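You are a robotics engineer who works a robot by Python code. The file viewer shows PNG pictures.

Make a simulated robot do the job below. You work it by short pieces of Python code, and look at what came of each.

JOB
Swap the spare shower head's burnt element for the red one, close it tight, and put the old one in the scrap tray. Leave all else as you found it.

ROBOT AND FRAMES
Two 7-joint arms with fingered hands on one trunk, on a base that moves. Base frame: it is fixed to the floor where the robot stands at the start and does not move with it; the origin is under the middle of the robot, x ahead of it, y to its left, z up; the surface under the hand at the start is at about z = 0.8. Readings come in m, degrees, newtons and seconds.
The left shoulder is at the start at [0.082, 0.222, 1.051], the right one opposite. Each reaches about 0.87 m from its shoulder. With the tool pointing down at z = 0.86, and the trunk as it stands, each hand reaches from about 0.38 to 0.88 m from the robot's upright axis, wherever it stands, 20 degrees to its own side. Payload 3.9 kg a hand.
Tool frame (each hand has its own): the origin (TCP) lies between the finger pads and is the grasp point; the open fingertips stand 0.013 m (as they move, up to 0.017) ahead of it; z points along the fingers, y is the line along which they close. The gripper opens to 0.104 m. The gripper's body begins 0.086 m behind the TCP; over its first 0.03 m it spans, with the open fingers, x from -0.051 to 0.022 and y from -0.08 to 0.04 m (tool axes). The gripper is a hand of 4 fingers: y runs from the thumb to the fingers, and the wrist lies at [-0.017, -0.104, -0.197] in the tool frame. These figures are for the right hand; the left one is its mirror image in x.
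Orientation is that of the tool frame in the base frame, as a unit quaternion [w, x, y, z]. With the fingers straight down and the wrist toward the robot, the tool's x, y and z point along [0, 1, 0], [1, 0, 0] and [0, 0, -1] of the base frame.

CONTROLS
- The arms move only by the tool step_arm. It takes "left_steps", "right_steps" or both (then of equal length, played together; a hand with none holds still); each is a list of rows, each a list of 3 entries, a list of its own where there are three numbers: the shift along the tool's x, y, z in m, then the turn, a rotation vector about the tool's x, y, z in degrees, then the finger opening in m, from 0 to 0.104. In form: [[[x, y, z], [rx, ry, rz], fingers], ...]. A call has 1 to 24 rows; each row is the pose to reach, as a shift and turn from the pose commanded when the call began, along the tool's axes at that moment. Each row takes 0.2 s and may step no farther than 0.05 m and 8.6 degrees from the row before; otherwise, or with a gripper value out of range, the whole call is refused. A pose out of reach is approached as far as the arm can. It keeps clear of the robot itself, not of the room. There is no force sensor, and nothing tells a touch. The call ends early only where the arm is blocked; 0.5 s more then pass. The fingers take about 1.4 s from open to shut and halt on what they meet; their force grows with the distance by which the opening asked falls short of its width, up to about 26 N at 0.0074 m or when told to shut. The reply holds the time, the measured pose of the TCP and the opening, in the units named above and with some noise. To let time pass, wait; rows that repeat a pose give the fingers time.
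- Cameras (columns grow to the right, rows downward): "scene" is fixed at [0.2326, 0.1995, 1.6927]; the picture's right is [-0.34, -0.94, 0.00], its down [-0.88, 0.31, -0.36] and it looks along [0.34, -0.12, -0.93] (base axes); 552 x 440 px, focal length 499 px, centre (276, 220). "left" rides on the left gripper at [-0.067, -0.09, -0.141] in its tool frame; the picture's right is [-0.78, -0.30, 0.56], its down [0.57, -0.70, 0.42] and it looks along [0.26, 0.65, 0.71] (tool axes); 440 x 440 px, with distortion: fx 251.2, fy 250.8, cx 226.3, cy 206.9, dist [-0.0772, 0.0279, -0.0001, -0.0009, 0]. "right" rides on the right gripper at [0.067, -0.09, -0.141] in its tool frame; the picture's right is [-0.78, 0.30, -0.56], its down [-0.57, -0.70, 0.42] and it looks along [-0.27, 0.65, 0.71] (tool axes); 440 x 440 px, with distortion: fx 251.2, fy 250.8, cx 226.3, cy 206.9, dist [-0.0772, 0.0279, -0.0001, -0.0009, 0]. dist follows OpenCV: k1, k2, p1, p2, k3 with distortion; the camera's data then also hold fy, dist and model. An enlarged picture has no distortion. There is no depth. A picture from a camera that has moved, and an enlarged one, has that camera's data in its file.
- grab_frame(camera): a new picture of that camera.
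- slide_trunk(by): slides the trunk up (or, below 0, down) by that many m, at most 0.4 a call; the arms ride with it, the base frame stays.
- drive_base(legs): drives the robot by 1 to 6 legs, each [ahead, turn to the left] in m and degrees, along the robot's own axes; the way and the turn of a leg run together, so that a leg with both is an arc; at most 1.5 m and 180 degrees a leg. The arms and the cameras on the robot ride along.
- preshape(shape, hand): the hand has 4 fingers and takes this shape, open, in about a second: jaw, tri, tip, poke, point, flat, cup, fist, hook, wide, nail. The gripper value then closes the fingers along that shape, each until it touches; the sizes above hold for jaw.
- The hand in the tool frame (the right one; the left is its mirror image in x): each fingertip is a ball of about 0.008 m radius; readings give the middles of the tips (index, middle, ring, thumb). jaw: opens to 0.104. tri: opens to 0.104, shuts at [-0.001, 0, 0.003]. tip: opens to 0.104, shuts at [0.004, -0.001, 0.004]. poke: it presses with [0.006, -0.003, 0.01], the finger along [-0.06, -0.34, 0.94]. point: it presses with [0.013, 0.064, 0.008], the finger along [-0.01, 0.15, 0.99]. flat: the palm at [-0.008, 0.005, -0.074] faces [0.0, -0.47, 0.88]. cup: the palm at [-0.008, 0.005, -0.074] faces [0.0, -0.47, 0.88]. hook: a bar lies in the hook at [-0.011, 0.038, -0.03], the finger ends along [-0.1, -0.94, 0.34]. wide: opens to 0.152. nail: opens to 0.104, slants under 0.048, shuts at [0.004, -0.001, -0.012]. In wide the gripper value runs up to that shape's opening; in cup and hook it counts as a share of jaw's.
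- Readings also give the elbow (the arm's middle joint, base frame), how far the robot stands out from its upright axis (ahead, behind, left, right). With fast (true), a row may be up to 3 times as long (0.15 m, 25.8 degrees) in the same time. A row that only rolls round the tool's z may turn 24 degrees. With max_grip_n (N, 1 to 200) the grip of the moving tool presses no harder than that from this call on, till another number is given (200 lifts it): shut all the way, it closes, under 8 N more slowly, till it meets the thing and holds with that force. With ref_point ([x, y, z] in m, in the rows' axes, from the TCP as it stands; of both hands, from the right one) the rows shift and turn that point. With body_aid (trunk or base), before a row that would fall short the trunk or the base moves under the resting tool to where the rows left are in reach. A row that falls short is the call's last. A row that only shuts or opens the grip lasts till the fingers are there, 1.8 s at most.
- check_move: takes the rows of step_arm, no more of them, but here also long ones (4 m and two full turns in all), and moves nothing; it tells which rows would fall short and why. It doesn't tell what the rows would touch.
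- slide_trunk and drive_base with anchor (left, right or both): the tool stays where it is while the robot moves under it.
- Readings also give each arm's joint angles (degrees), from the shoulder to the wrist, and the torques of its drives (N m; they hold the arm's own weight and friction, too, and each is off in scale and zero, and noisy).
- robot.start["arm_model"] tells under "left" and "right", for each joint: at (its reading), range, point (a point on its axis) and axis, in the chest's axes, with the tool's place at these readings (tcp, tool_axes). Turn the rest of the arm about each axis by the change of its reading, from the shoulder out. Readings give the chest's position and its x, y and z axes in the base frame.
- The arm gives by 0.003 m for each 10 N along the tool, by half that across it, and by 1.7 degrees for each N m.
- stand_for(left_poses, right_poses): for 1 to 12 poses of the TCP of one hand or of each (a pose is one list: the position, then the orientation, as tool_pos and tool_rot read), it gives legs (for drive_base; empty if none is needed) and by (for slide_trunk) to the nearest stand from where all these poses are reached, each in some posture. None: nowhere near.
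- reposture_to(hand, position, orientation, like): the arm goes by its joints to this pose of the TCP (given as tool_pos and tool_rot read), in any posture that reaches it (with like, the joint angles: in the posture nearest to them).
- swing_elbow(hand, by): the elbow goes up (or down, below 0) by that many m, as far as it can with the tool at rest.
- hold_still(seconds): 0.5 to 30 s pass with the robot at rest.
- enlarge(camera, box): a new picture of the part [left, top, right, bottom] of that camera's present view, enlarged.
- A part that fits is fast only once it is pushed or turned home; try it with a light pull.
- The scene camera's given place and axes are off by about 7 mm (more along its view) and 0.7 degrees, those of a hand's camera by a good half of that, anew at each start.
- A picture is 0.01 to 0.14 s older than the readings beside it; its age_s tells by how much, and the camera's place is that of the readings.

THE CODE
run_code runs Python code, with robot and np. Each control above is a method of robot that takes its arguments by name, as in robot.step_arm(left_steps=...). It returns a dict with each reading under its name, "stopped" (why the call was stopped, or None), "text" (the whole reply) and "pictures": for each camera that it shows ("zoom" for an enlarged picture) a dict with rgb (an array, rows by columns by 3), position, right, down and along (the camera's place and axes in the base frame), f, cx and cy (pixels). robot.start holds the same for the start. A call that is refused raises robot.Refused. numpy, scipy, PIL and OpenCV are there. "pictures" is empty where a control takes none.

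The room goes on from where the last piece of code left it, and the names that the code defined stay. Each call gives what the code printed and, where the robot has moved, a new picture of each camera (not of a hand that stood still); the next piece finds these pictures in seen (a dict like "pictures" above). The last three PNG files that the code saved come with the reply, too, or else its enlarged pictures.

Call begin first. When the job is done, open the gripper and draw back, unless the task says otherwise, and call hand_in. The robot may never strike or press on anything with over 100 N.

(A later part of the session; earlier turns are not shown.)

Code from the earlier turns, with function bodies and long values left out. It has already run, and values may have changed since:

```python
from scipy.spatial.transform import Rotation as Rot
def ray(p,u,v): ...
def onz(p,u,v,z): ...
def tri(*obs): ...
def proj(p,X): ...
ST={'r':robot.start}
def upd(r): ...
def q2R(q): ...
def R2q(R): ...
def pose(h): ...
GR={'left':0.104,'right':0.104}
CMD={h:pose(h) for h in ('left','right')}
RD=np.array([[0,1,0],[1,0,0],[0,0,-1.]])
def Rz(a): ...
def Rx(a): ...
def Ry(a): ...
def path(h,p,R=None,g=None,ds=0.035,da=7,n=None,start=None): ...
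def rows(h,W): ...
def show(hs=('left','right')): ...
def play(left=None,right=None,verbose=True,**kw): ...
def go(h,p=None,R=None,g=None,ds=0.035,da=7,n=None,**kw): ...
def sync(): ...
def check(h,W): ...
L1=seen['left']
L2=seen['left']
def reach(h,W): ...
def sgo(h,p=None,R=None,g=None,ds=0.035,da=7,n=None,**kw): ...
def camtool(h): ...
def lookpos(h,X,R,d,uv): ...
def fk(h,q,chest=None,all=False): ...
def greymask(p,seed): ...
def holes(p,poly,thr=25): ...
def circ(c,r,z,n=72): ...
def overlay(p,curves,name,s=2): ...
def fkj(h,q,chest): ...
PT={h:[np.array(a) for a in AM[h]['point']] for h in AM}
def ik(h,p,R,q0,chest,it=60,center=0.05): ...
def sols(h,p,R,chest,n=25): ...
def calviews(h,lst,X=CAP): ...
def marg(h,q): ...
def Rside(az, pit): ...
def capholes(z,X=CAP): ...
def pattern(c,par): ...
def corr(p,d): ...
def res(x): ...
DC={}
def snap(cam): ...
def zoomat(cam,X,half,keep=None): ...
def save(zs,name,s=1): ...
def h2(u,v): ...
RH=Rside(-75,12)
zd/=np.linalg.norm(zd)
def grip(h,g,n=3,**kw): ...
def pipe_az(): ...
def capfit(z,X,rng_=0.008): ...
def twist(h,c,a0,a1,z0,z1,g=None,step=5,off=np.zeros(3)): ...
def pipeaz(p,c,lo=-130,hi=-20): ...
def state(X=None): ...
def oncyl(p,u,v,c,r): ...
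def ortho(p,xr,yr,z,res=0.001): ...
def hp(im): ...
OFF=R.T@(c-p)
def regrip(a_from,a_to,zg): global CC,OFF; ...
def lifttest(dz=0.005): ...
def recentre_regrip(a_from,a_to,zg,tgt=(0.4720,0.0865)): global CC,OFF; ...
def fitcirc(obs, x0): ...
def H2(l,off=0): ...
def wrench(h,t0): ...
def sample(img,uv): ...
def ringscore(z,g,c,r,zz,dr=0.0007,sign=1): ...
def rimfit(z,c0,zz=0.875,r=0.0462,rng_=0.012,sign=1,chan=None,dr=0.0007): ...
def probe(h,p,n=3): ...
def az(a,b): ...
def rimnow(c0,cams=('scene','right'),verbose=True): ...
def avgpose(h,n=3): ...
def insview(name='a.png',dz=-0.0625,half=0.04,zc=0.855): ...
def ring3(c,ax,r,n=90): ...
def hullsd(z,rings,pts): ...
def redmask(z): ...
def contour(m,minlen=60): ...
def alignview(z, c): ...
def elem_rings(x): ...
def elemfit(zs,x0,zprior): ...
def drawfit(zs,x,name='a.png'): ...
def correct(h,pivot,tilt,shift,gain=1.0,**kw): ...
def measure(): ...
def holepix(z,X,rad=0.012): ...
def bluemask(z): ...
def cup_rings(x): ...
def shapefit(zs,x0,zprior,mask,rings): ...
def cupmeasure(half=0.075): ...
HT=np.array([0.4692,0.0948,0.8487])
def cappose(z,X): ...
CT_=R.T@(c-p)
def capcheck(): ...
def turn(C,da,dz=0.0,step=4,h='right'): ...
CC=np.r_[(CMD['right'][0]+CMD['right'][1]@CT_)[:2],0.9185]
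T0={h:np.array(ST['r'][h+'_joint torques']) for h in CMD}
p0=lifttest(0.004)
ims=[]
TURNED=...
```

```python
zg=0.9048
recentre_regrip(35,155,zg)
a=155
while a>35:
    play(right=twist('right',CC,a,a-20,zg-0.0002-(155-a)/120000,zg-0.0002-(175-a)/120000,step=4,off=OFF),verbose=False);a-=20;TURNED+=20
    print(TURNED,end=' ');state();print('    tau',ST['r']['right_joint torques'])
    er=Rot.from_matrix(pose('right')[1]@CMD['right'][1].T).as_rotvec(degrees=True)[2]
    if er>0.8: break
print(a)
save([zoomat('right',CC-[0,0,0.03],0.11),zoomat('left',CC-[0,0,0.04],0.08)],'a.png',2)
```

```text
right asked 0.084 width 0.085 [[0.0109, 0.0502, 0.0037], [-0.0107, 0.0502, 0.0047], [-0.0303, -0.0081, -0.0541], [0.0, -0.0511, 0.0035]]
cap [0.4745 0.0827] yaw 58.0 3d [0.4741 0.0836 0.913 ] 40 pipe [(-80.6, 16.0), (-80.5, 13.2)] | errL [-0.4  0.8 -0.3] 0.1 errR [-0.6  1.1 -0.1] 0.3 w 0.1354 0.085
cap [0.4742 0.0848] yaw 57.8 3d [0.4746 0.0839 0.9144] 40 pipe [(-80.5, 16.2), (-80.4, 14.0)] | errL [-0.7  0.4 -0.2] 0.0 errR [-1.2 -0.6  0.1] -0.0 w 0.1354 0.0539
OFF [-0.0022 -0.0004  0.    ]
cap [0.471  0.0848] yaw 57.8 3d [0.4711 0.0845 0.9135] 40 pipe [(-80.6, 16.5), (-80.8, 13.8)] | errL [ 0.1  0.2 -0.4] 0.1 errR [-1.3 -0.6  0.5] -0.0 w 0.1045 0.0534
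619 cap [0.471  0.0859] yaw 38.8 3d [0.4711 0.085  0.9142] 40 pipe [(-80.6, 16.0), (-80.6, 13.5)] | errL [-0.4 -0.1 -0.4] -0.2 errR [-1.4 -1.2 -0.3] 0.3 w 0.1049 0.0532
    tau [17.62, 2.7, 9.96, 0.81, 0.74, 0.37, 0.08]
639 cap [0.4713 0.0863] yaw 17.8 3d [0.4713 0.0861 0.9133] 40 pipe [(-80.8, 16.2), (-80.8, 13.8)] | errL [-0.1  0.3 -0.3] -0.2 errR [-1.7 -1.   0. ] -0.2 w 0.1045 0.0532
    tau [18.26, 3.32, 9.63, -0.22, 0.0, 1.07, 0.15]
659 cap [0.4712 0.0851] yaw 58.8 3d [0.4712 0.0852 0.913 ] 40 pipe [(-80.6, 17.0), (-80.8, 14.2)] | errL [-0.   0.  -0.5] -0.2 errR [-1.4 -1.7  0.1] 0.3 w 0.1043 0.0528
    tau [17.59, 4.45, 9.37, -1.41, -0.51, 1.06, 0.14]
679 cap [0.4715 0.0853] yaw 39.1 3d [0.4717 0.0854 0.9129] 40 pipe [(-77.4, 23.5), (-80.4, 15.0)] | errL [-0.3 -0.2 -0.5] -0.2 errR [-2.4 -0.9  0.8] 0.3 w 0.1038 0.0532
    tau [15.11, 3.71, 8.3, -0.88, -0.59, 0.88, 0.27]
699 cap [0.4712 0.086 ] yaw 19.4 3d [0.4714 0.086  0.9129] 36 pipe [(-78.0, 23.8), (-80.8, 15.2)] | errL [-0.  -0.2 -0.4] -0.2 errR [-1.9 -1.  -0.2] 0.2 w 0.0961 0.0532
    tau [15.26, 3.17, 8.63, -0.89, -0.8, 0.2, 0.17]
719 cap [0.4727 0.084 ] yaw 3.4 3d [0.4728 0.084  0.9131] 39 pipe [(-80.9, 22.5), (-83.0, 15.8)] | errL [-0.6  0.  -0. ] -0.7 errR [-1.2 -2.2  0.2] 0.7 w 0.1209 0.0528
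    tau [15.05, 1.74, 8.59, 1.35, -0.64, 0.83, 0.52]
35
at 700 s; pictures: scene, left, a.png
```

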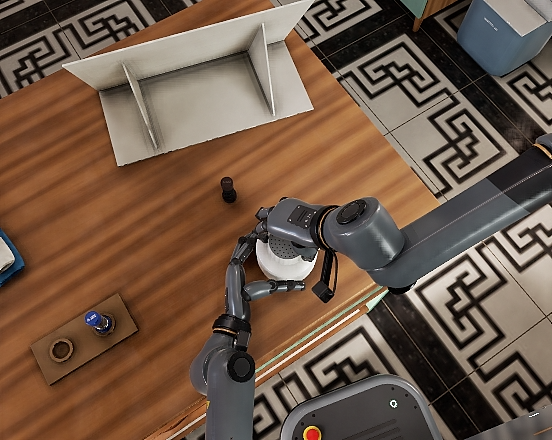

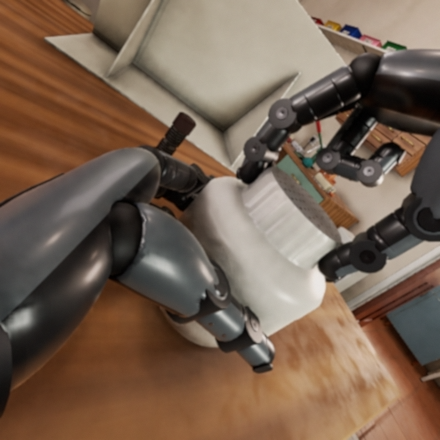

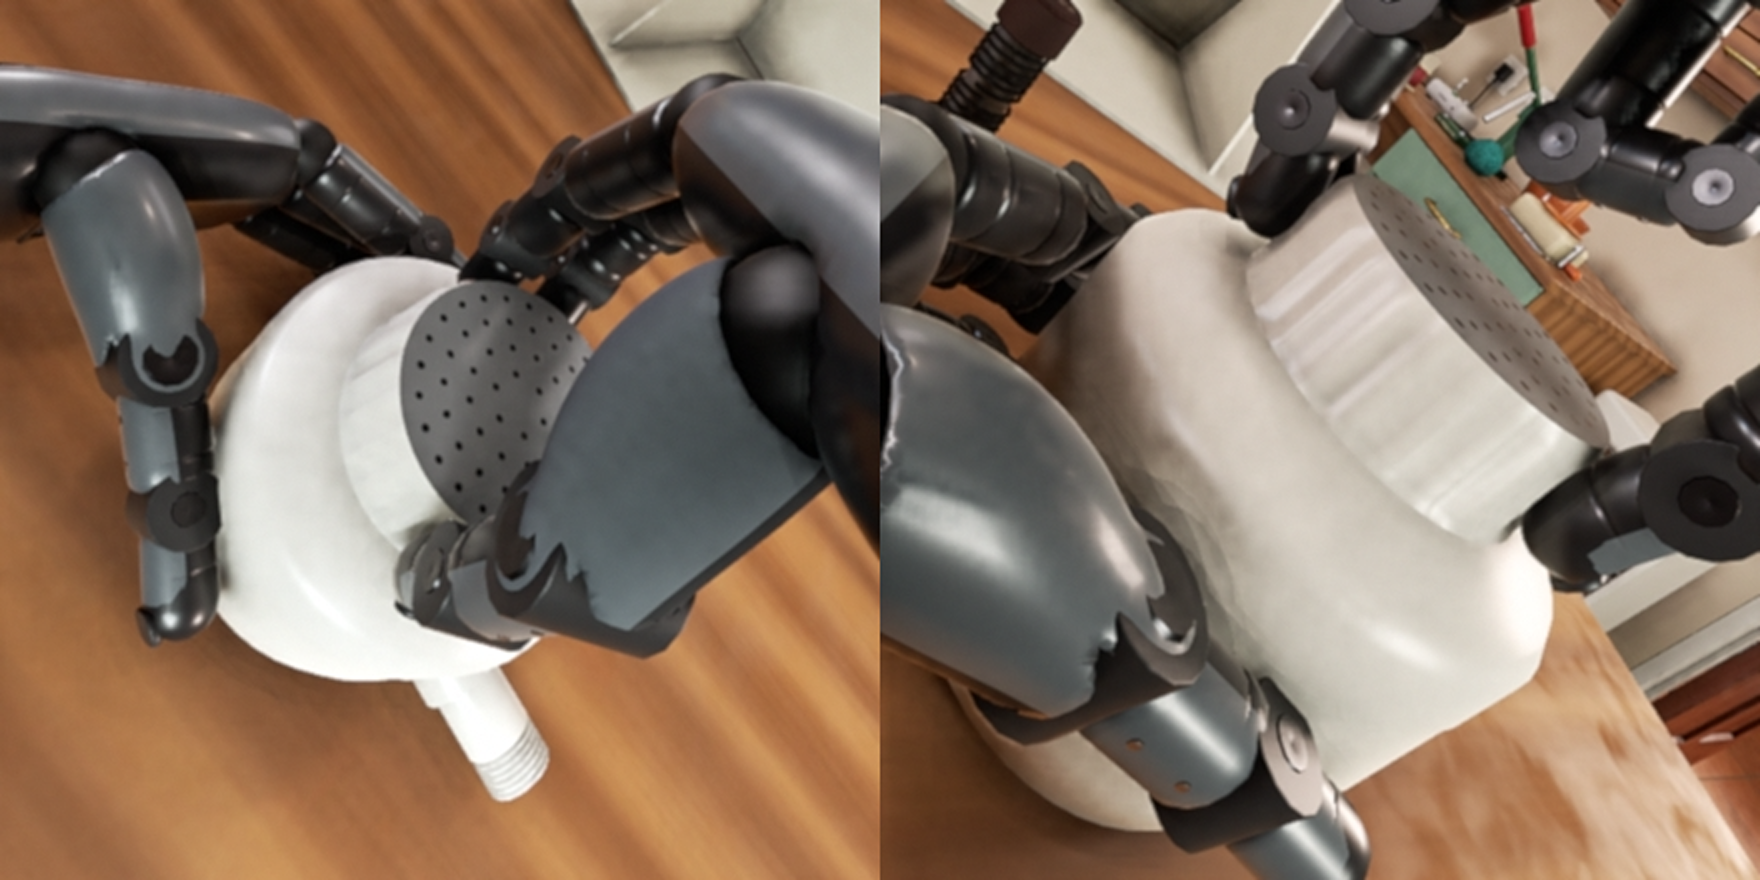

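```python
zg=0.9042
recentre_regrip(35,135,zg)
grip('left',0.09)
state()
a=135
for k in range(6):
    play(right=twist('right',CC,a,a-6,zg-0.0003,zg-0.0003,step=2,off=OFF),verbose=False);a-=6
    z=zoomat('right',CC,0.05);c,yaw,c3,n=capfit(z,CC);pa=np.mean([p[0] for p in pipeaz(z['full'],c,-110,-55)])
    er={h:np.round(Rot.from_matrix(pose(h)[1]@CMD[h][1].T).as_rotvec(degrees=True)[2],1) for h in CMD}
    print(a,'yaw',yaw,'pipe',round(pa,1),'rel',round((yaw-pa)%60,1),'rot err',er,'cap',c3,'errL',np.round((pose('left')[0]-CMD['left'][0])*1000,1),'tau7',ST['r']['right_joint torques'][6],ST['r']['left_grip_width'])
    if er['right']>2.2 or pa<-92: break
save([zoomat('right',CC-[0,0,0.03],0.11),zoomat('left',CC-[0,0,0.04],0.08)],'a.png',2)
```

```text
right asked 0.084 width 0.0844 [[0.011, 0.0485, 0.0036], [-0.0113, 0.05, 0.0041], [-0.0294, -0.0068, -0.0541], [0.0001, -0.0513, 0.003]]
cap [0.4726 0.0849] yaw 57.6 3d [0.4724 0.0865 0.9112] 42 pipe [(-89.8, 15.8), (-89.8, 13.2)] | errL [ 0.3  0.6 -0.5] 0.1 errR [-1.1  0.  -0.6] 0.0 w 0.1356 0.0837
cap [0.4727 0.0868] yaw 57.5 3d [0.4728 0.086  0.9135] 43 pipe [(-89.8, 16.2), (-89.9, 13.5)] | errL [ 0.3  0.3 -0.3] 0.1 errR [-1.  -1.2 -1.4] -0.2 w 0.1356 0.0553
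OFF [-0.0021  0.0004  0.    ]
cap [0.471 0.085] yaw 57.5 3d [0.4711 0.0848 0.9127] 43 pipe [(-89.5, 15.8), (-89.6, 13.5)] | errL [ 0.2  0.  -0.1] -0.0 errR [-1.2 -1.   0.9] -0.2 w 0.1102 0.0534
left asked 0.09 width 0.0996 [[-0.0122, 0.057, 0.0034], [0.0111, 0.0557, 0.0039], [0.0342, 0.0517, -0.0002], [0.0011, -0.059, 0.001]]
cap [0.4711 0.0846] yaw 58.2 3d [0.4711 0.0843 0.9129] 43 pipe [(-88.5, 16.2), (-88.8, 13.2)] | errL [-1.2  0.5  0.2] -0.0 errR [-0.2 -0.1  0.4] -0.2 w 0.0996 0.0534
129 yaw 57.2 pipe -89.6 rel 26.8 rot err {'left': np.float64(-0.6), 'right': np.float64(1.1)} cap [0.473  0.0848 0.9127] errL [-0.9  0.4  0.2] tau7 0.41 0.0998
123 yaw 51.1 pipe -90.0 rel 21.1 rot err {'left': np.float64(-0.8), 'right': np.float64(1.2)} cap [0.4716 0.0841 0.9121] errL [-0.8  0.1  0.2] tau7 0.59 0.0999
117 yaw 44.1 pipe -90.0 rel 14.1 rot err {'left': np.float64(-0.8), 'right': np.float64(1.0)} cap [0.4712 0.0847 0.911 ] errL [-0.4  0.9  0.2] tau7 0.54 0.0999
111 yaw 39.7 pipe -92.4 rel 12.2 rot err {'left': np.float64(-1.1), 'right': np.float64(1.5)} cap [0.4728 0.0841 0.9129] errL [-0.8  1.3  0.2] tau7 0.65 0.0998
at 724 s; pictures: scene, right, left, a.png
```

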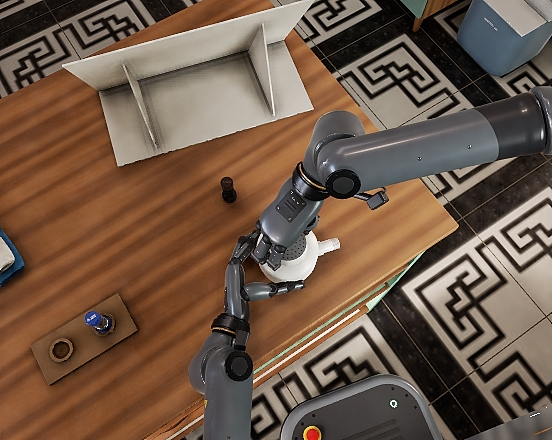

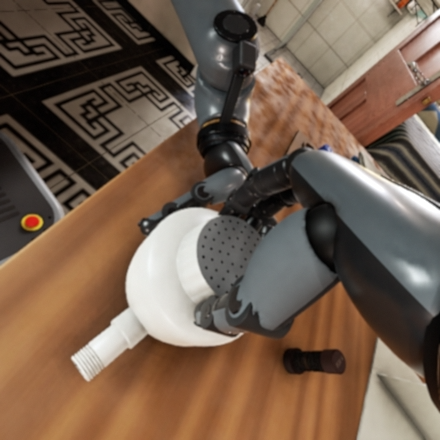

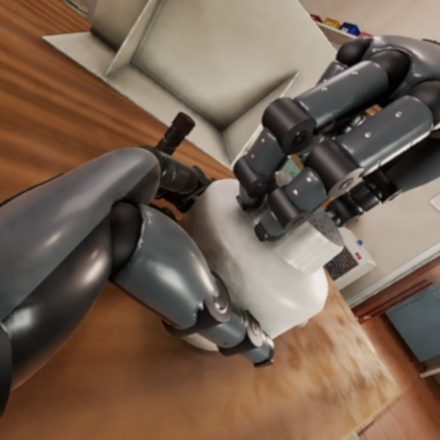

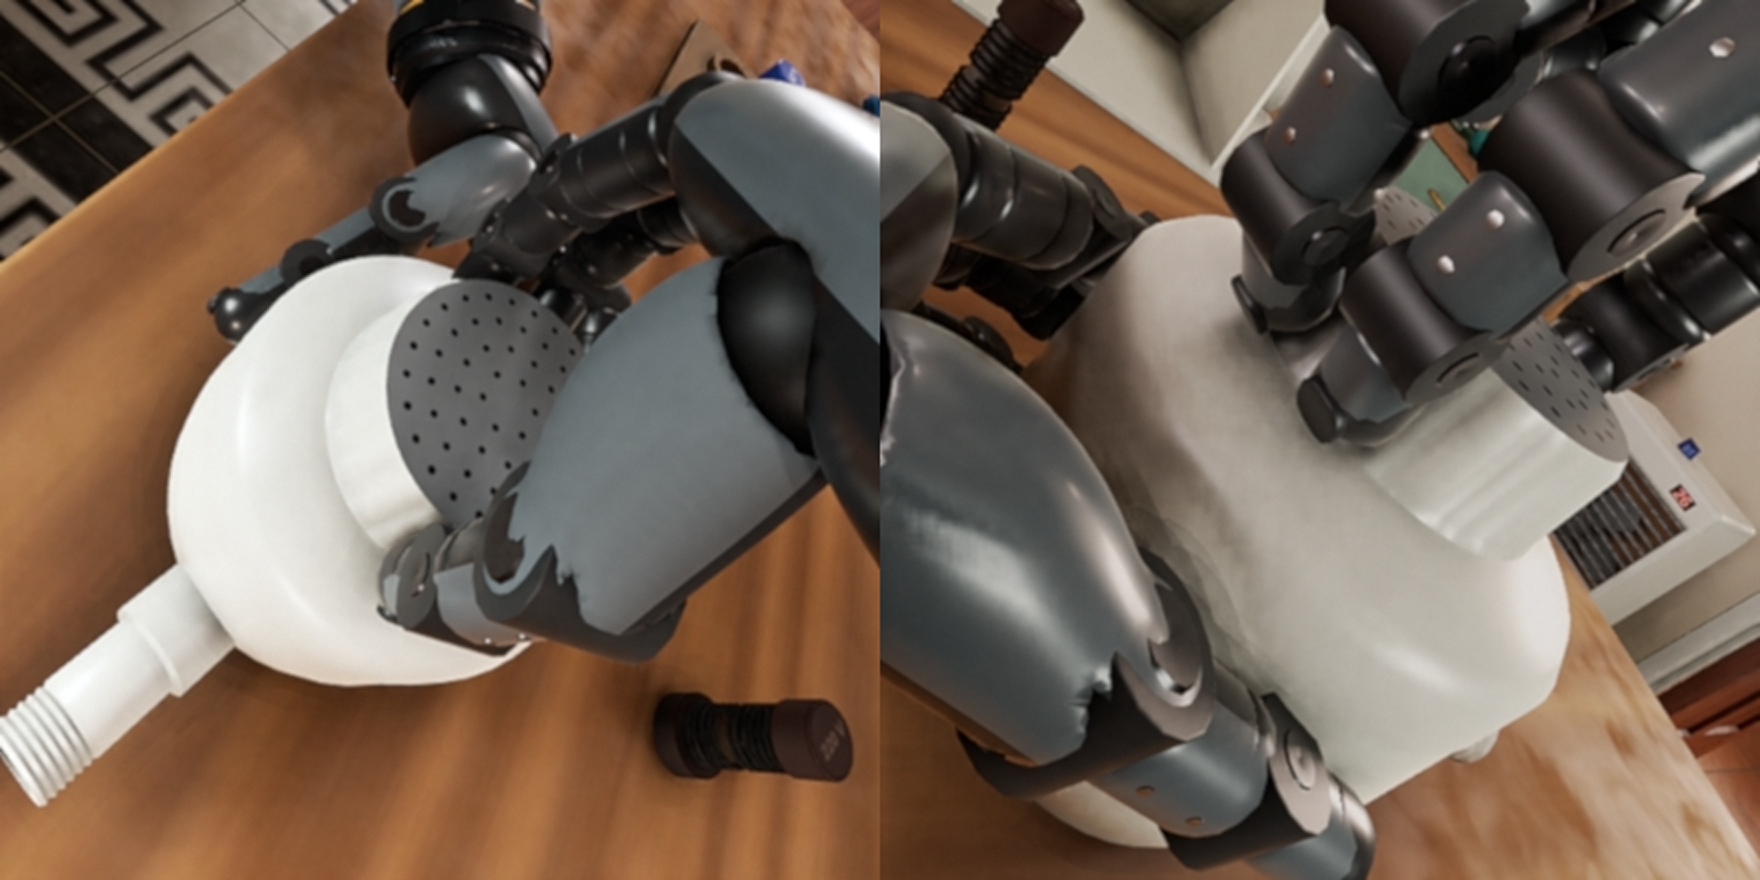

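```python
def tstep(da):
    global a
    play(right=twist('right',CC,a,a+da,zg-0.0003,zg-0.0003,step=2,off=OFF),verbose=False);a+=da
    z=zoomat('right',CC,0.05);c,yaw,c3,n=capfit(z,CC);pa=np.mean([p[0] for p in pipeaz(z['full'],c,-125,-55)])
    er={h:float(np.round(Rot.from_matrix(pose(h)[1]@CMD[h][1].T).as_rotvec(degrees=True)[2],1)) for h in CMD}
    print(a,'yaw',yaw,'pipe',round(pa,1),'rel',round((yaw-pa)%60,1),'rot err',er,'cap',c3,'errL',np.round((pose('left')[0]-CMD['left'][0])*1000,1),'tau7',ST['r']['right_joint torques'][6],ST['r']['left_grip_width'])
    return er,pa
for k in range(3):
    er,pa=tstep(-5)
    if er['right']>2.6 or pa<-100: break
save([zoomat('right',CC-[0,0,0.03],0.11),zoomat('left',CC-[0,0,0.04],0.08)],'a.png',2)
```

```text
106 yaw 37.0 pipe -94.8 rel 11.8 rot err {'left': -1.3, 'right': 2.1} cap [0.4706 0.0833 0.9125] errL [-1.1  2.   0.2] tau7 0.78 0.0994
101 yaw 33.4 pipe -98.0 rel 11.4 rot err {'left': -1.6, 'right': 1.7} cap [0.4705 0.0811 0.9107] errL [-0.5  2.6 -0.4] tau7 0.9 0.0932
96 yaw 26.3 pipe -105.4 rel 11.7 rot err {'left': -1.0, 'right': 1.3} cap [0.4706 0.0817 0.9121] errL [-0.6  2.4 -0.6] tau7 0.7 0.0916
at 727 s; pictures: scene, right, left, a.png
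```

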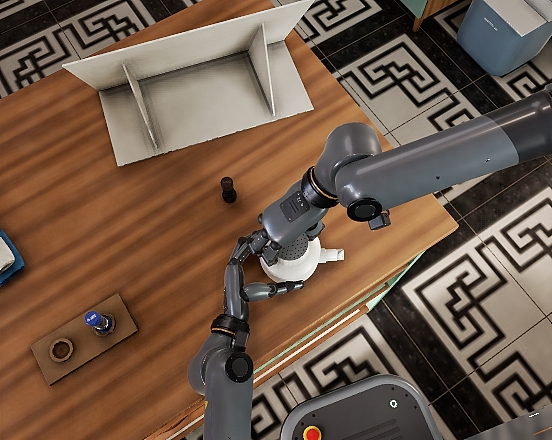

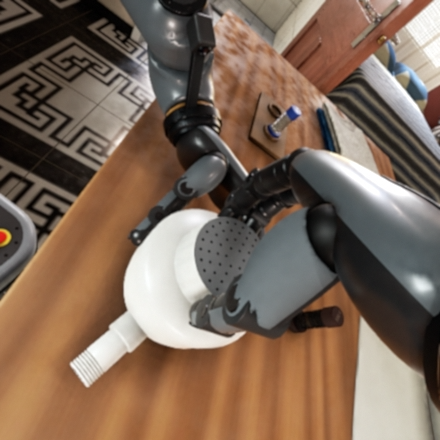

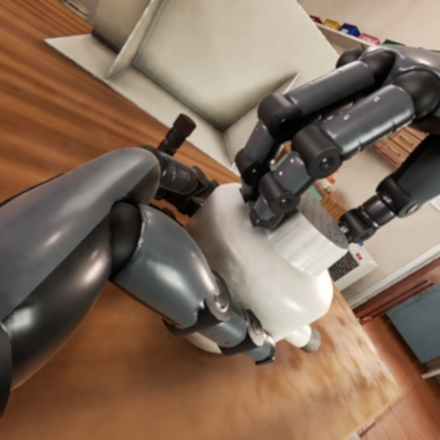

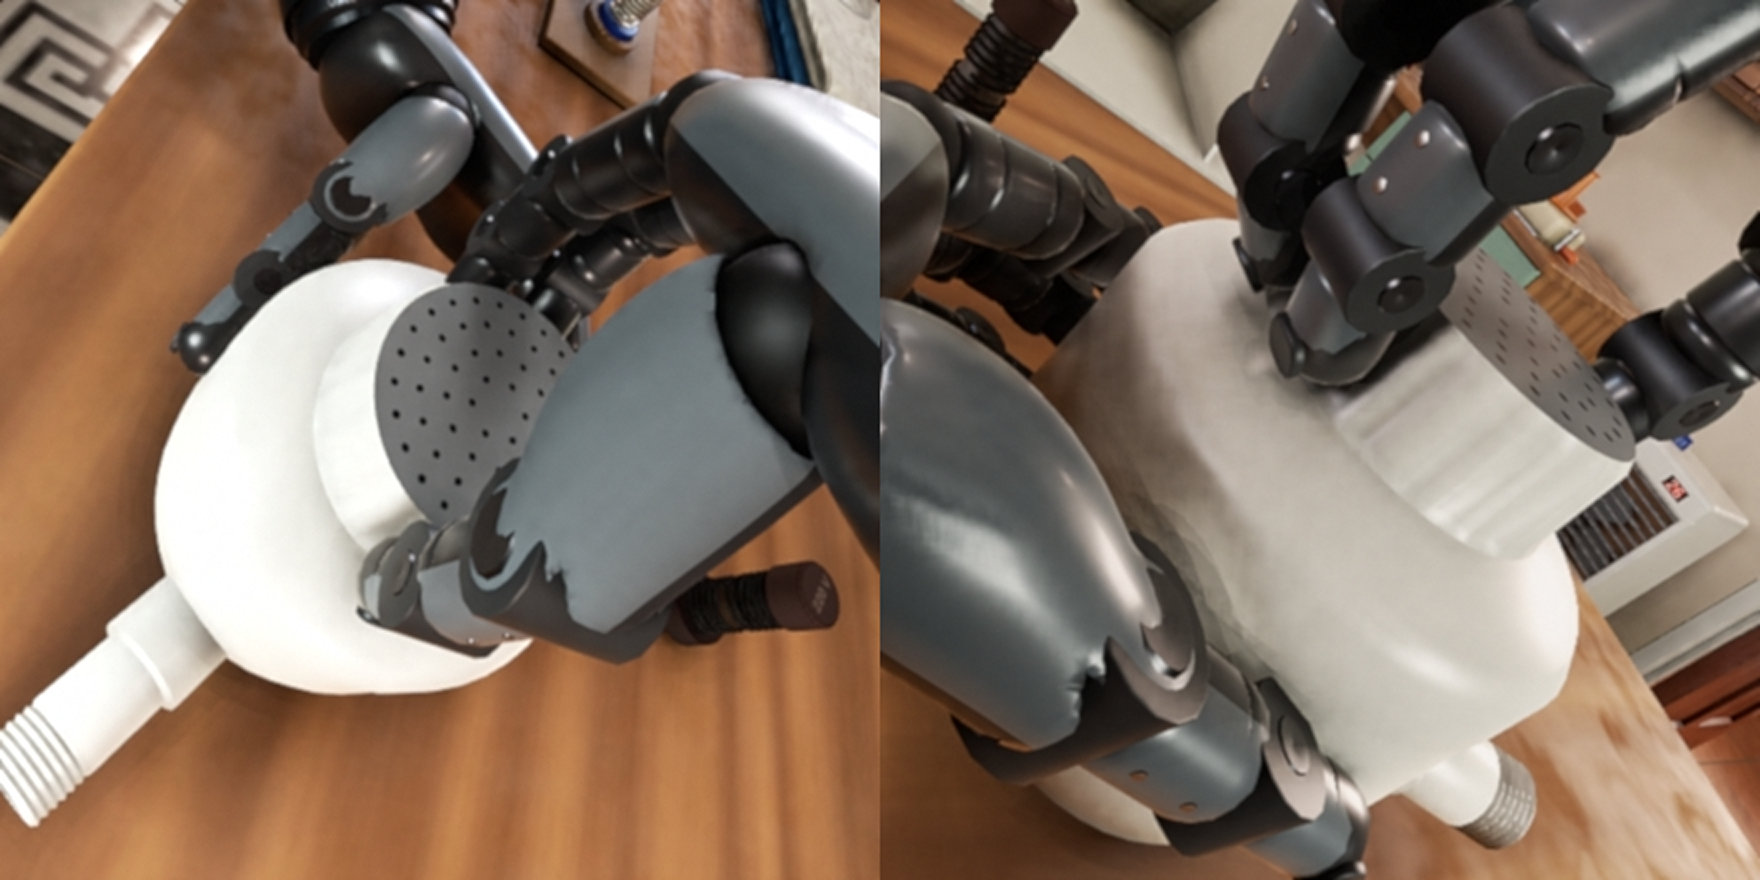

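```python
grip('left',0.15,n=6)
sgo('left',HT-0.10*zd+[0,0,0.012],RH,ds=0.015,verbose=False)
c,yaw,c3=state();pa=np.mean([p[0] for p in pipeaz(snap('right'),c,-125,-55)]);print(pa)
p,R=CMD['right'];go('right',p+[0,0,0.005],n=4,verbose=False)
W=turn(c,-75.8-pa,step=2.5)
sh=np.r_[np.array([0.4673,0.0982])-c[:2],0]
W=[(w[0]+sh*(i+1)/len(W),w[1],w[2]) for i,w in enumerate(W)]
play(right=W,verbose=False)
p,R=CMD['right'];go('right',p-[0,0,0.0055],n=5)
grip('right',0.068,n=3);grip('right',0.088,n=3)
p,R=CMD['right']
sgo('right',p+[0,0,0.03],ds=0.01,verbose=False)
sgo('right',p+[0,0,0.09],ds=0.02,verbose=False)
sgo('right',[0.49,-0.08,1.03],Rz(80)@RD,verbose=False)
upd(robot.hold_still(seconds=0.6))
X=np.array([0.4673,0.0982,0.9125])
z=zoomat('scene',X,0.05);c,yaw,c3,n=capfit(z,X);pa=pipeaz(z['full'],c);print(c,yaw,c3,n,pa)
print(capfit(zoomat('right',X,0.05),X))
save([zoomat('left',X-[0,0,0.05],0.085),zoomat('right',X-[0,0,0.05],0.085)],'a.png',2)
```

```text
left asked 0.15 width 0.1502 [[-0.0155, 0.0815, -0.0136], [0.011, 0.083, -0.0126], [0.0365, 0.0826, -0.0163], [0.0, -0.0821, -0.0141]]
cap [0.4708 0.0847] yaw 24.5 3d [0.4714 0.0856 0.9112] 39 pipe [(-107.9, 16.0), (-108.0, 13.2)] | errL [ 0.1  0.1 -0.5] 0.1 errR [-1.1 -1.4 -0.4] 0.2 w 0.1502 0.0527
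-108.0
right pos [0.4653 0.0983 0.9049] err mm [-0.6 -0.4  1.5] rot err [ 0.1  0.  -0.1] grip 0.0522 
   q [84.2, 31.2, -84.7, 89.0, 123.8, -58.3, -67.6] tau [18.78, 3.75, 9.88, 0.08, 0.03, 0.37, 0.07] elbow [0.3786, -0.2636, 1.2109]
right asked 0.068 width 0.0702 [[0.0109, 0.0419, 0.0039], [-0.0111, 0.0433, 0.0037], [-0.03, -0.0068, -0.0557], [0.0006, -0.0436, 0.0028]]
right asked 0.088 width 0.0885 [[0.0121, 0.0516, 0.0041], [-0.0113, 0.0516, 0.0038], [-0.0303, -0.0065, -0.0542], [0.0003, -0.0528, 0.003]]
[0.4673 0.0996 0.9125] 56.0 [0.4673 0.0996 0.9125] 60 [(-75.5, np.float64(16.2)), (-75.5, np.float64(13.8))]
(array([0.4677, 0.0998, 0.9125]), np.float64(56.0), array([0.4677, 0.0995, 0.9128]), 60)
at 745 s; pictures: scene, right, left, a.png
```

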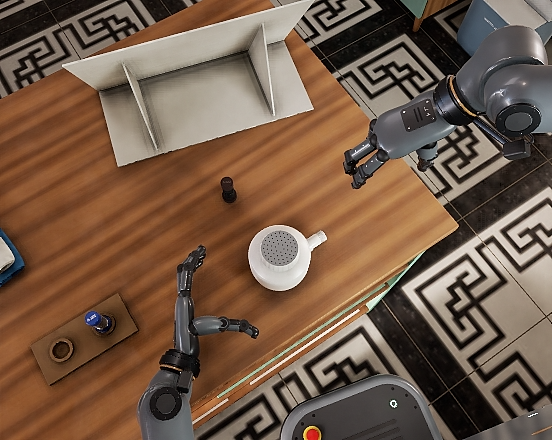

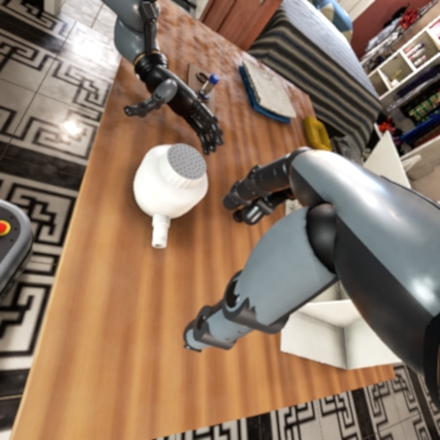

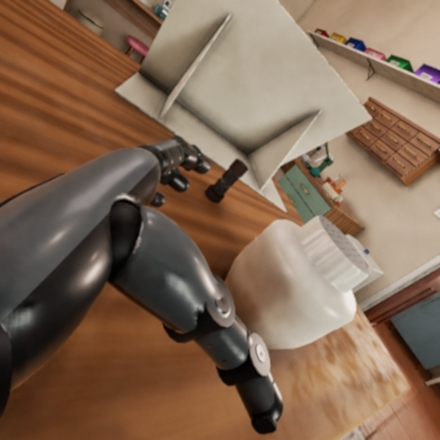

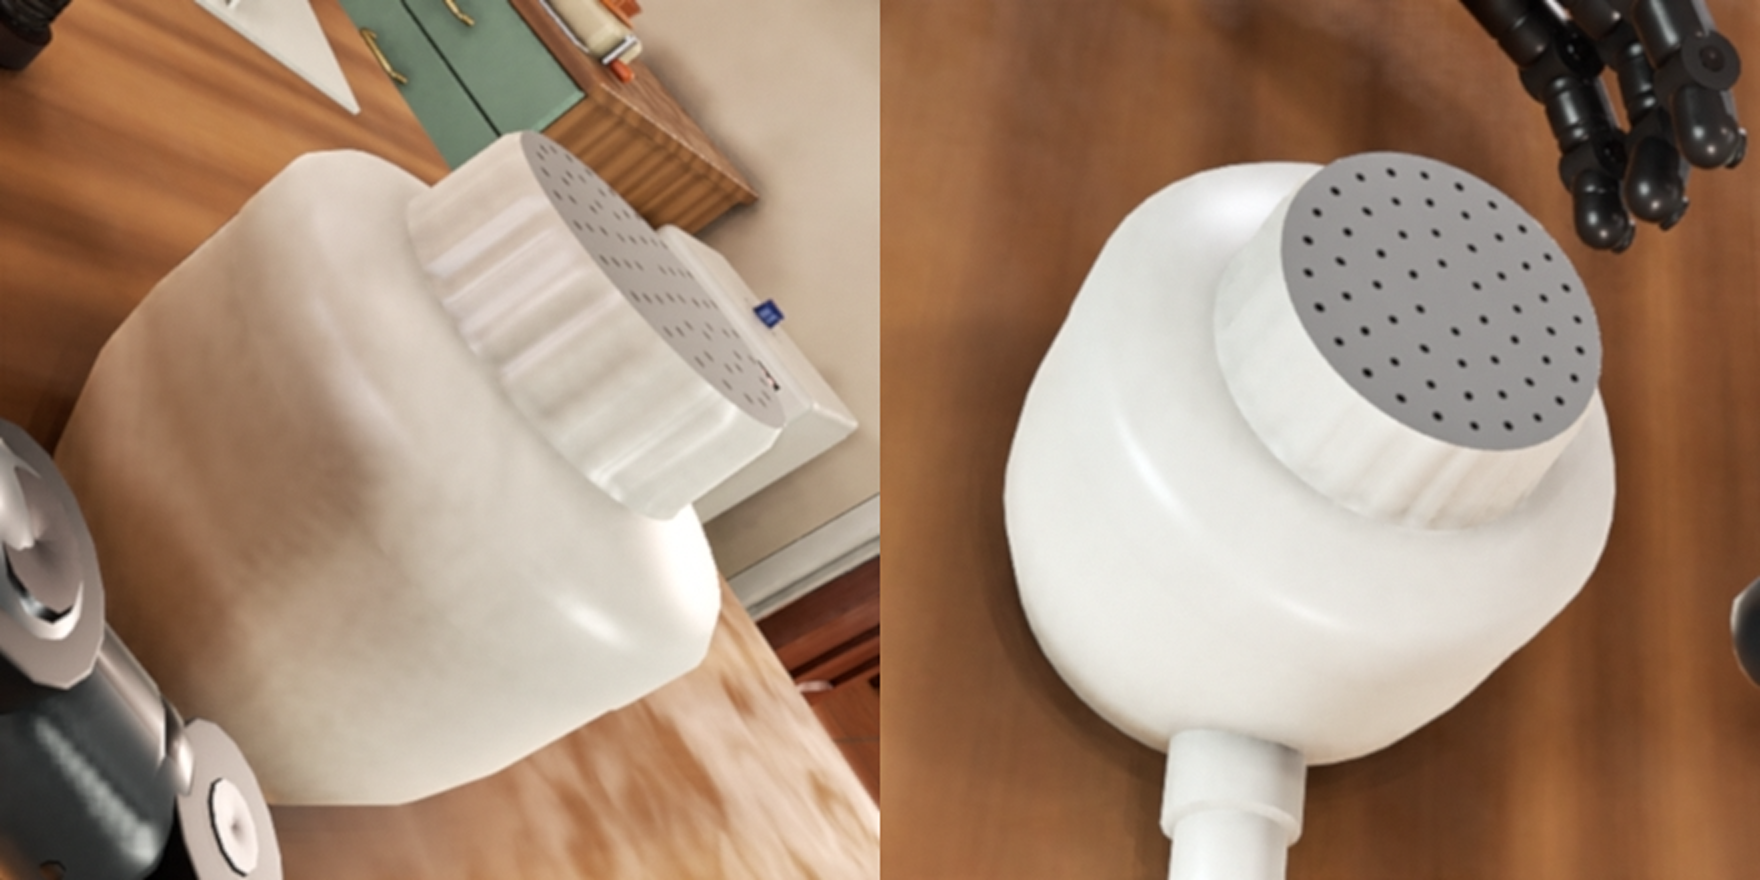

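```python
sgo('left',HT-0.10*zd+[0,0,0.17],RH,ds=0.03,verbose=False)
sgo('left',[0.48,0.27,1.08],RH,g=0.10,verbose=False)
upd(robot.preshape(shape='tri',hand='left'));GR['left']=0.104
ch=np.array(ST['r']['chest position'])
pt=np.array([0.47,0.40,1.10]);Rt=Rz(-20)@RD
q,e,P=ik('left',pt,Rt,[4,64,23,125,89,-90,-8],ch)
upd(robot.reposture_to(hand='left',position=pt.tolist(),orientation=R2q(Rt),like=q.tolist()));CMD['left']=(pt,Rt)
sgo('left',[0.55,0.62,1.08],Rz(15)@RD,g=0.05);upd(robot.hold_still(seconds=0.6))
TV=[];zoomat('left',[0.905,0.665,0.82],0.13,TV);A1=TV[-1]['full']
sgo('left',[0.25,0.70,1.15],Rz(60)@RD);upd(robot.hold_still(seconds=0.6))
A2=snap('left')
save([A1,TV[0]],'a.png',2);save([A2],'b.png',2)
for R in (RD,Rz(-40)@RD):
    print(robot.stand_for(left_poses=[[0.905,0.665,0.87]+R2q(R),[0.905,0.665,0.95]+R2q(R)])['text'])
```

```text
left pos [0.5503 0.6208 1.0785] err mm [ 0.3  0.8 -1.5] rot err [-0.2 -0.  -0.2] grip 0.0489 
   q [9.8, 80.4, 8.4, 86.3, 71.4, -70.9, 12.6] tau [8.65, 14.82, 9.4, 2.4, -1.02, 0.62, 0.22] elbow [0.124, 0.506, 1.1742]
left pos [0.2494 0.6977 1.1494] err mm [-0.6 -2.3 -0.6] rot err [-0.3 -0.2 -0. ] grip 0.0489 
   q [-31.0, 58.7, 68.7, 113.9, 51.4, -102.0, 33.8] tau [-0.26, 12.95, 6.75, 2.82, -1.09, 0.42, 0.06] elbow [-0.0324, 0.4757, 1.1106]
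legs: [[0.0, 26.6], [1.3416, 0.0], [0.0, -11.6]]
by: 0.0
legs: [[0.0, 29.4], [1.3768, 0.0], [0.0, -29.4]]
by: 0.0
at 756 s; pictures: scene, left, a.png, b.png
```

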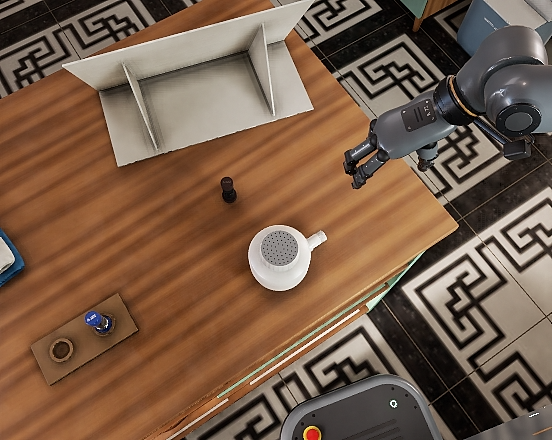

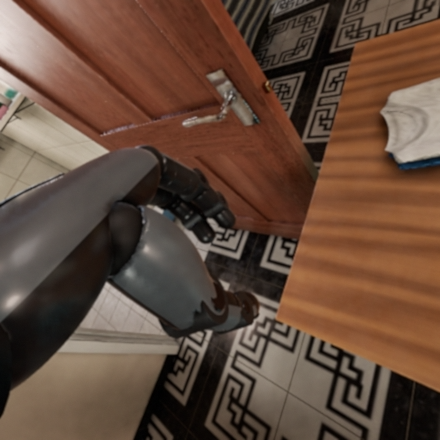

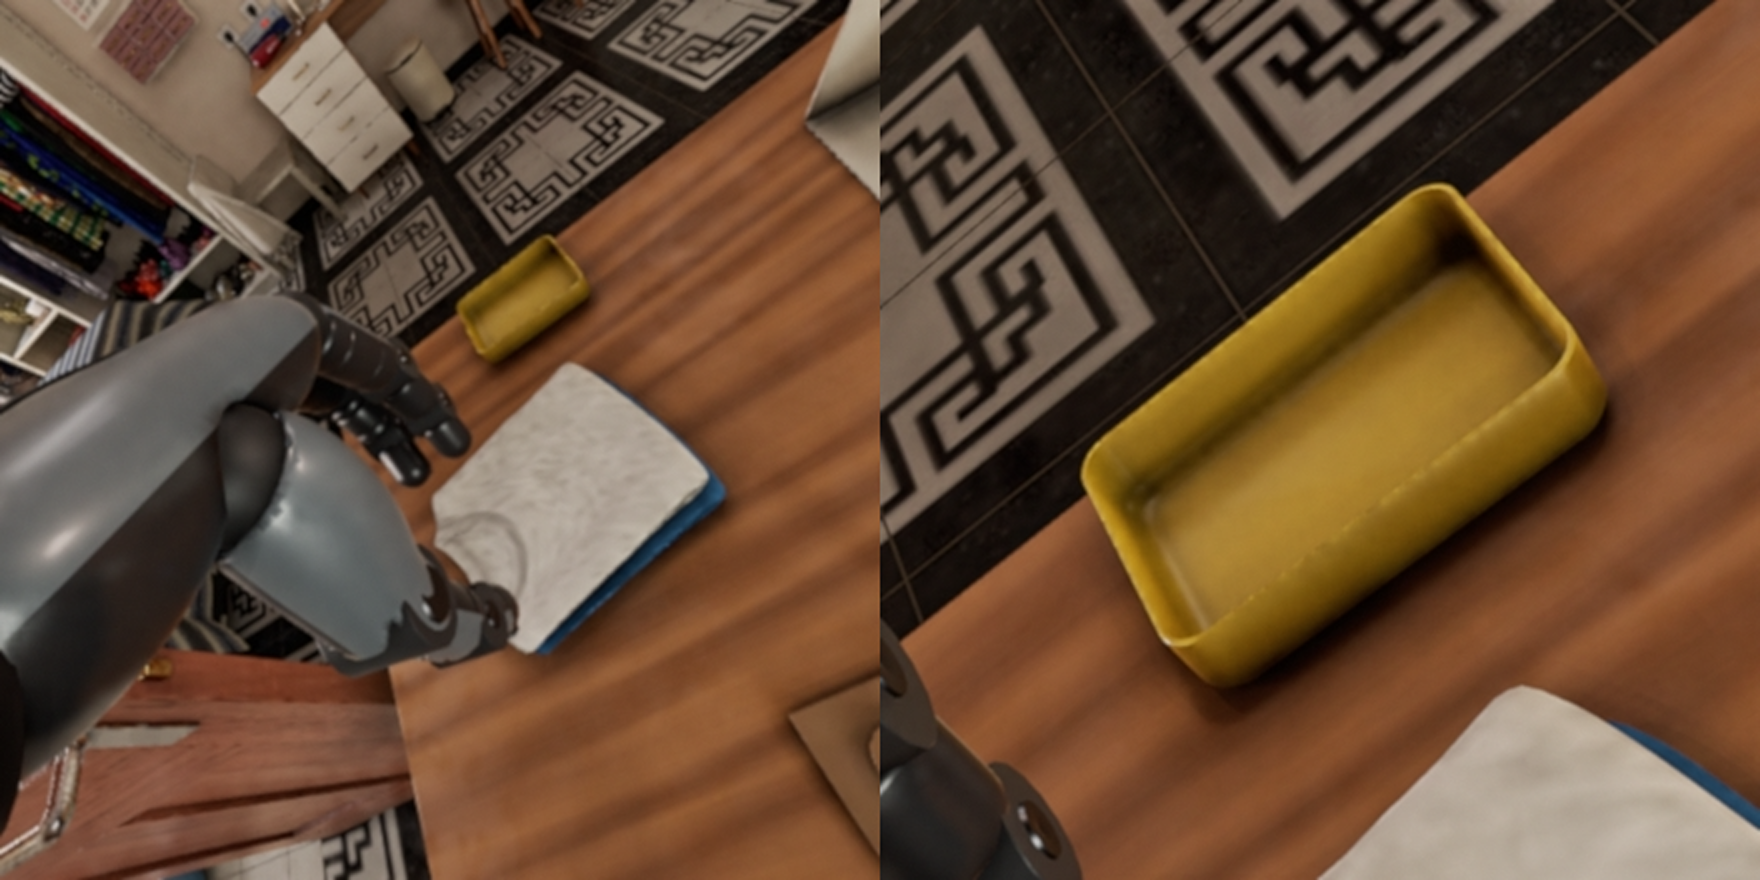

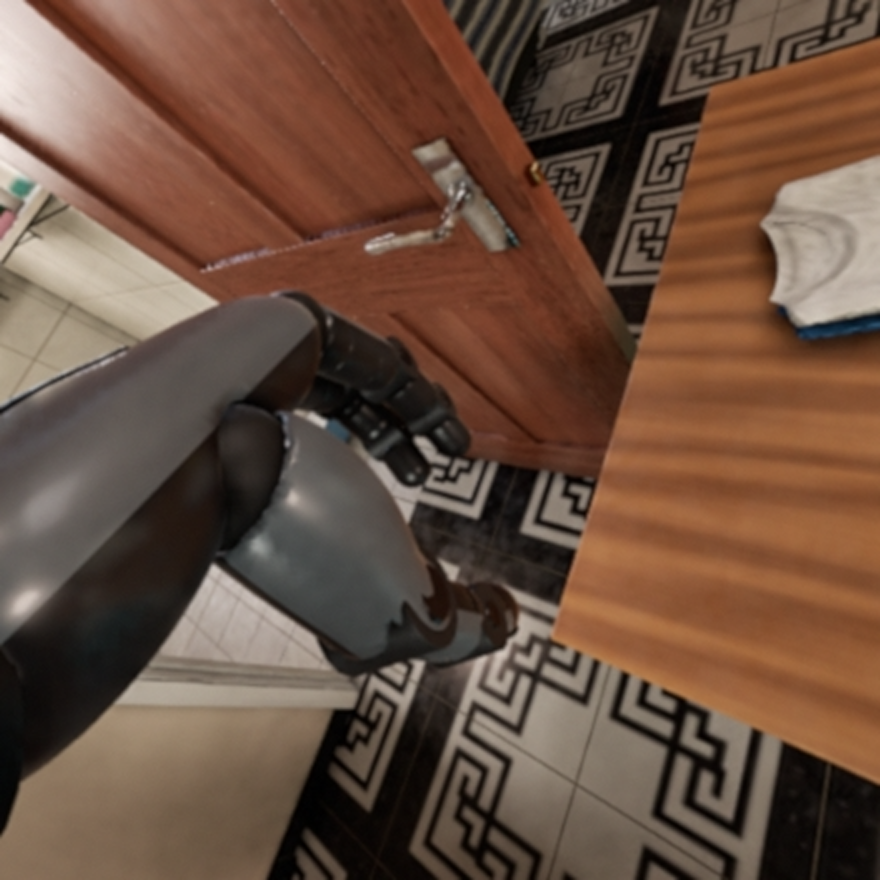

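```python
L1c=corr(L1,DC['left']);L2c=corr(L2,DC['left'])
cs=[(1447-880,186),(1571-880,350),(1178-880,643),(1087-880,462)]
l1=[(264,92),(313,170),(118,302),(82,217)]
for (u,v),(a_,b_) in zip(cs,l1):
    print(tri((TV[0],*h2(u,v)),(L1c,215+(a_+0.5)/4.4-0.5,85+(b_+0.5)/4.4-0.5)),onz(TV[0],*h2(u,v),0.835))
print('front-left',onz(A2,*h2(553,637),0.8),'far-left',onz(A2,*h2(708,88),0.8),'front edge',onz(A2,*h2(878,783),0.8))
print('far edge',onz(A1,*h2(600,205),0.8),onz(A1,*h2(845,15),0.8))
print('door foot',onz(A2,*h2(470,458),0),onz(A2,*h2(598,477),0),'door edge z1',onz(A2,*h2(535,172),1.0),'wall',onz(A2,*h2(335,708),0),onz(A2,*h2(270,878),0))
sc=snap('scene')
for z in (0.15,0.25,0.35): print(z,[onz(sc,*uv,z)[:2] for uv in ((282,430),(300,402),(380,374),(410,382),(432,425))])
print('cab',[onz(sc,*uv,0.0)[:2] for uv in ((370,313),(300,355))])
print(ST['r']['stands out'],ST['r']['robot x, y, heading'])
for i in range(1,6): print(i,np.linalg.norm(PT['left'][i+1]-PT['left'][i]))
zs=zoomat('scene',[0.15,0,0.3],0.35);save([zs],'a.png',2)
```

```text
(array([0.9701, 0.606 , 0.8277]), [0.0017, 0.0017]) [0.9632 0.6038 0.835 ]
(array([0.893 , 0.589 , 0.8206]), [0.0008, 0.0008]) [0.8789 0.5864 0.835 ]
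(array([0.8821, 0.7304, 0.7996]), [0.001, 0.001]) [0.8488 0.7128 0.835 ]
(array([0.9792, 0.7552, 0.7968]), [0.0021, 0.0021]) [0.9356 0.7336 0.835 ]
front-left [0.1777 0.7909 0.8   ] far-left [0.9042 0.9726 0.8   ] front edge [0.2338 0.5487 0.8   ]
far edge [1.0126 0.5407 0.8   ] [1.0864 0.2367 0.8   ]
door foot [0.332  1.6627 0.    ] [0.4602 1.232  0.    ] door edge z1 [0.5519 0.9469 1.    ] wall [-0.565   1.6005  0.    ] [-1.0406  1.4758  0.    ]
0.15 [array([0.1836, 0.1877]), array([0.2364, 0.1128]), array([ 0.2293, -0.1382]), array([ 0.1787, -0.2122]), array([ 0.0508, -0.2212])]
0.25 [array([0.1865, 0.1881]), array([0.236, 0.118]), array([ 0.2293, -0.1167]), array([ 0.1819, -0.186 ]), array([ 0.0623, -0.1944])]
0.35 [array([0.1895, 0.1884]), array([0.2355, 0.1232]), array([ 0.2293, -0.0953]), array([ 0.1852, -0.1598]), array([ 0.0739, -0.1676])]
cab [array([ 0.4225, -0.2195]), array([0.3733, 0.0535])]
[0.542, 0.235, 0.769, 0.512] [0.0009, 0.0011, 0.1]
1 0.08674900575799124
2 0.2045848479237893
3 0.1130862060553806
4 0.23981336493198208
5 0.055060058118385595
at 756 s; pictures: a.png
```

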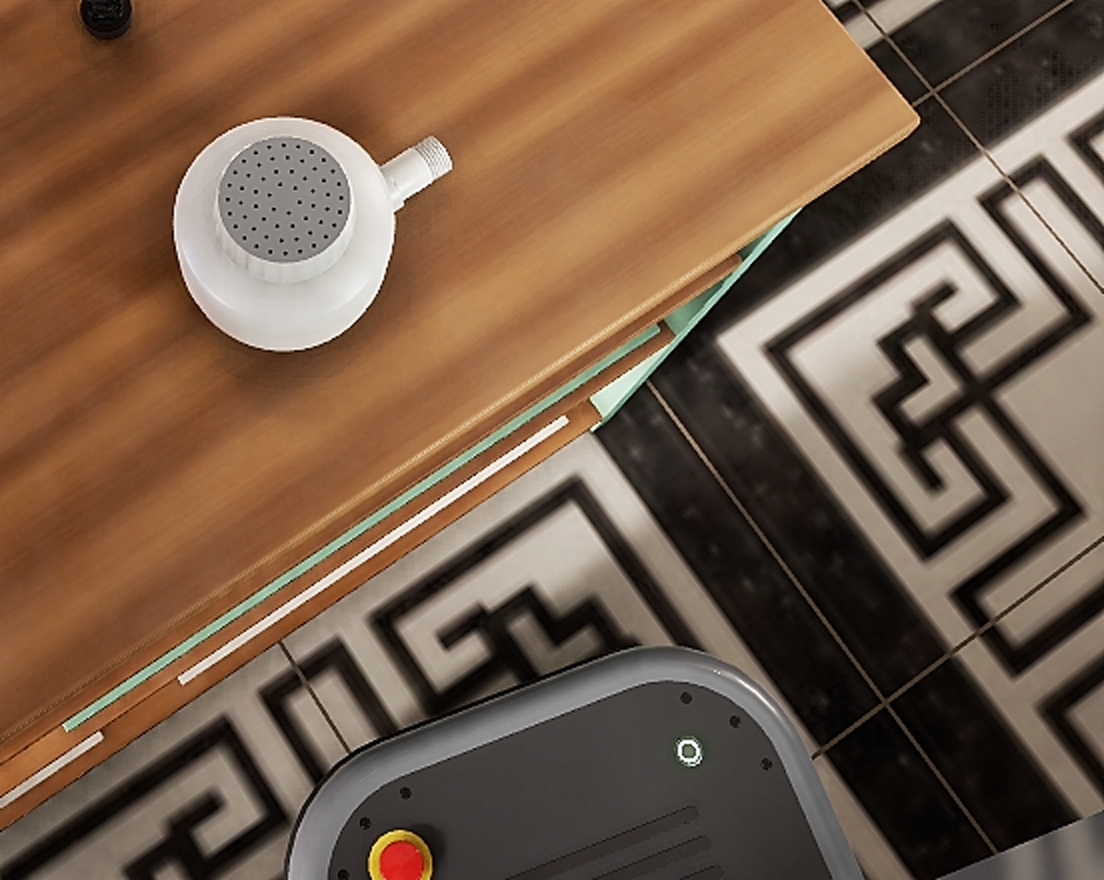

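```python
nT=np.array([0.9715,0.237]);tT=np.array([-0.237,0.9715]);EDGE=np.array([0.426,-0.238])@nT
print(EDGE,np.array([0.1777,0.7909])@nT,np.array([0.2338,0.5487])@nT)
TR=np.array([0.908,0.660,0.868])
def support(rel):
    r=np.radians(rel);return 0.165*abs(np.cos(r))+0.14*abs(np.sin(r))+0.075
for rel in (90,75,60):
  hd=13.7-rel
  for marg_ in (0.04,0.06):
    for t in (0.35,0.45):
      B_=nT*(EDGE-support(rel)-marg_)+tT*t
      for tilt in (0,15):
        best=(9,)
        for cz in (1.02,1.1):
          for az_ in (-5,15,35):
            Rw=Rz(az_)@Ry(-tilt)@RD
            p=Rz(-hd)@(TR-np.r_[B_,0]);R=Rz(-hd)@Rw
            for q0 in ([0,80,0,30,70,-90,0],[-20,90,40,40,40,-90,0],[60,90,-40,30,80,-90,0]):
                q,e,P=ik('left',p,R,q0,np.array([0,0,cz]),it=35)
                sc_=e*100-q[3]/1000
                if sc_<best[0]:best=(sc_,round(e,4),cz,az_,q.round(0),P[3][2].round(2))
        print(rel,marg_,t,tilt,B_.round(3),best[1:])
```

```text
0.35745299999999997 0.36007885 0.3571786
90 0.04 0.35 0 [0.017 0.364] (np.float64(0.0), 1.1, 35, array([-49.,  66.,  55.,  47.,  52., -60.,  44.]), np.float64(1.06))
90 0.04 0.35 15 [0.017 0.364] (np.float64(0.0), 1.02, 35, array([ -5., 124., -98.,  70., 136.,  -7.,  62.]), np.float64(1.16))
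90 0.04 0.45 0 [-0.007  0.461] (np.float64(0.0), 1.1, 15, array([-45.,  67.,  54.,  54.,  56., -58.,  31.]), np.float64(1.05))
90 0.04 0.45 15 [-0.007  0.461] (np.float64(0.0), 1.02, 35, array([-33., 130., -70.,  76., 117.,  -9.,  91.]), np.float64(1.17))
90 0.06 0.35 0 [-0.003  0.36 ] (np.float64(0.0), 1.1, 35, array([-40.,  77.,  40.,  25.,  65., -53.,  36.]), np.float64(1.07))
90 0.06 0.35 15 [-0.003  0.36 ] (np.float64(0.0), 1.02, 35, array([   8.,  120., -107.,   60.,  142.,  -12.,   53.]), np.float64(1.14))
90 0.06 0.45 0 [-0.027  0.457] (np.float64(0.0), 1.1, 15, array([-41.,  75.,  45.,  40.,  65., -54.,  26.]), np.float64(1.07))
90 0.06 0.45 15 [-0.027  0.457] (np.float64(0.0), 1.02, 35, array([-23., 124., -73.,  68., 117., -15.,  84.]), np.float64(1.15))
75 0.04 0.35 0 [-0.02   0.355] (np.float64(0.0), 1.1, 35, array([  5.,  95., -45.,  31., 102., -46.,  45.]), np.float64(1.11))
75 0.04 0.35 15 [-0.02   0.355] (np.float64(0.0), 1.02, 35, array([-18., 121., -57.,  65.,  97., -22.,  84.]), np.float64(1.14))
75 0.04 0.45 0 [-0.044  0.452] (np.float64(0.0), 1.1, 15, array([  9.,  95., -39.,  38.,  99., -43.,  32.]), np.float64(1.11))
75 0.04 0.45 15 [-0.044  0.452] (np.float64(0.0), 1.02, 15, array([-14., 122., -51.,  68.,  94., -14.,  72.]), np.float64(1.15))
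75 0.06 0.35 0 [-0.04   0.351] (np.float64(0.026), 1.02, 15, array([ 13.,  92., -13.,  16.,  87., -56.,   7.]), np.float64(1.04))
75 0.06 0.35 15 [-0.04   0.351] (np.float64(0.0), 1.02, 35, array([-10., 114., -54.,  55.,  96., -28.,  75.]), np.float64(1.11))
75 0.06 0.45 0 [-0.063  0.448] (np.float64(0.0165), 1.1, 35, array([ 42.,  78., -61.,   7.,  87., -53.,  41.]), np.float64(1.09))
75 0.06 0.45 15 [-0.063  0.448] (np.float64(0.0), 1.02, 15, array([ -5., 114., -49.,  59.,  95., -21.,  59.]), np.float64(1.11))
60 0.04 0.35 0 [-0.045  0.349] (np.float64(0.022), 1.1, 35, array([ 56.,  69., -77.,   6.,  92., -50.,  36.]), np.float64(1.09))
60 0.04 0.35 15 [-0.045  0.349] (np.float64(0.0), 1.02, 15, array([ 20.,  97., -39.,  53.,  75., -35.,  45.]), np.float64(1.05))
60 0.04 0.45 0 [-0.069  0.446] (np.float64(0.022), 1.1, 15, array([ 61.,  65., -72.,   5.,  93., -47.,  18.]), np.float64(1.09))
60 0.04 0.45 15 [-0.069  0.446] (np.float64(0.0), 1.02, 15, array([ 35.,  88., -42.,  52.,  58., -44.,  52.]), np.float64(1.03))
60 0.06 0.35 0 [-0.065  0.344] (np.float64(0.0431), 1.02, 35, array([ 64.,  75., -78.,  10.,  88., -57.,  35.]), np.float64(1.05))
60 0.06 0.35 15 [-0.065  0.344] (np.float64(0.0), 1.02, 15, array([ 34.,  88., -40.,  37.,  73., -38.,  31.]), np.float64(1.02))
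60 0.06 0.45 0 [-0.088  0.442] (np.float64(0.0417), 1.02, 15, array([ 69.,  69., -75.,   7.,  91., -54.,  17.]), np.float64(1.04))
60 0.06 0.45 15 [-0.088  0.442] (np.float64(0.0), 1.02, 15, array([ 46.,  80., -45.,  36.,  58., -43.,  41.]), np.float64(1.01))
at 756 s; pictures: none, as the robot has not moved
```

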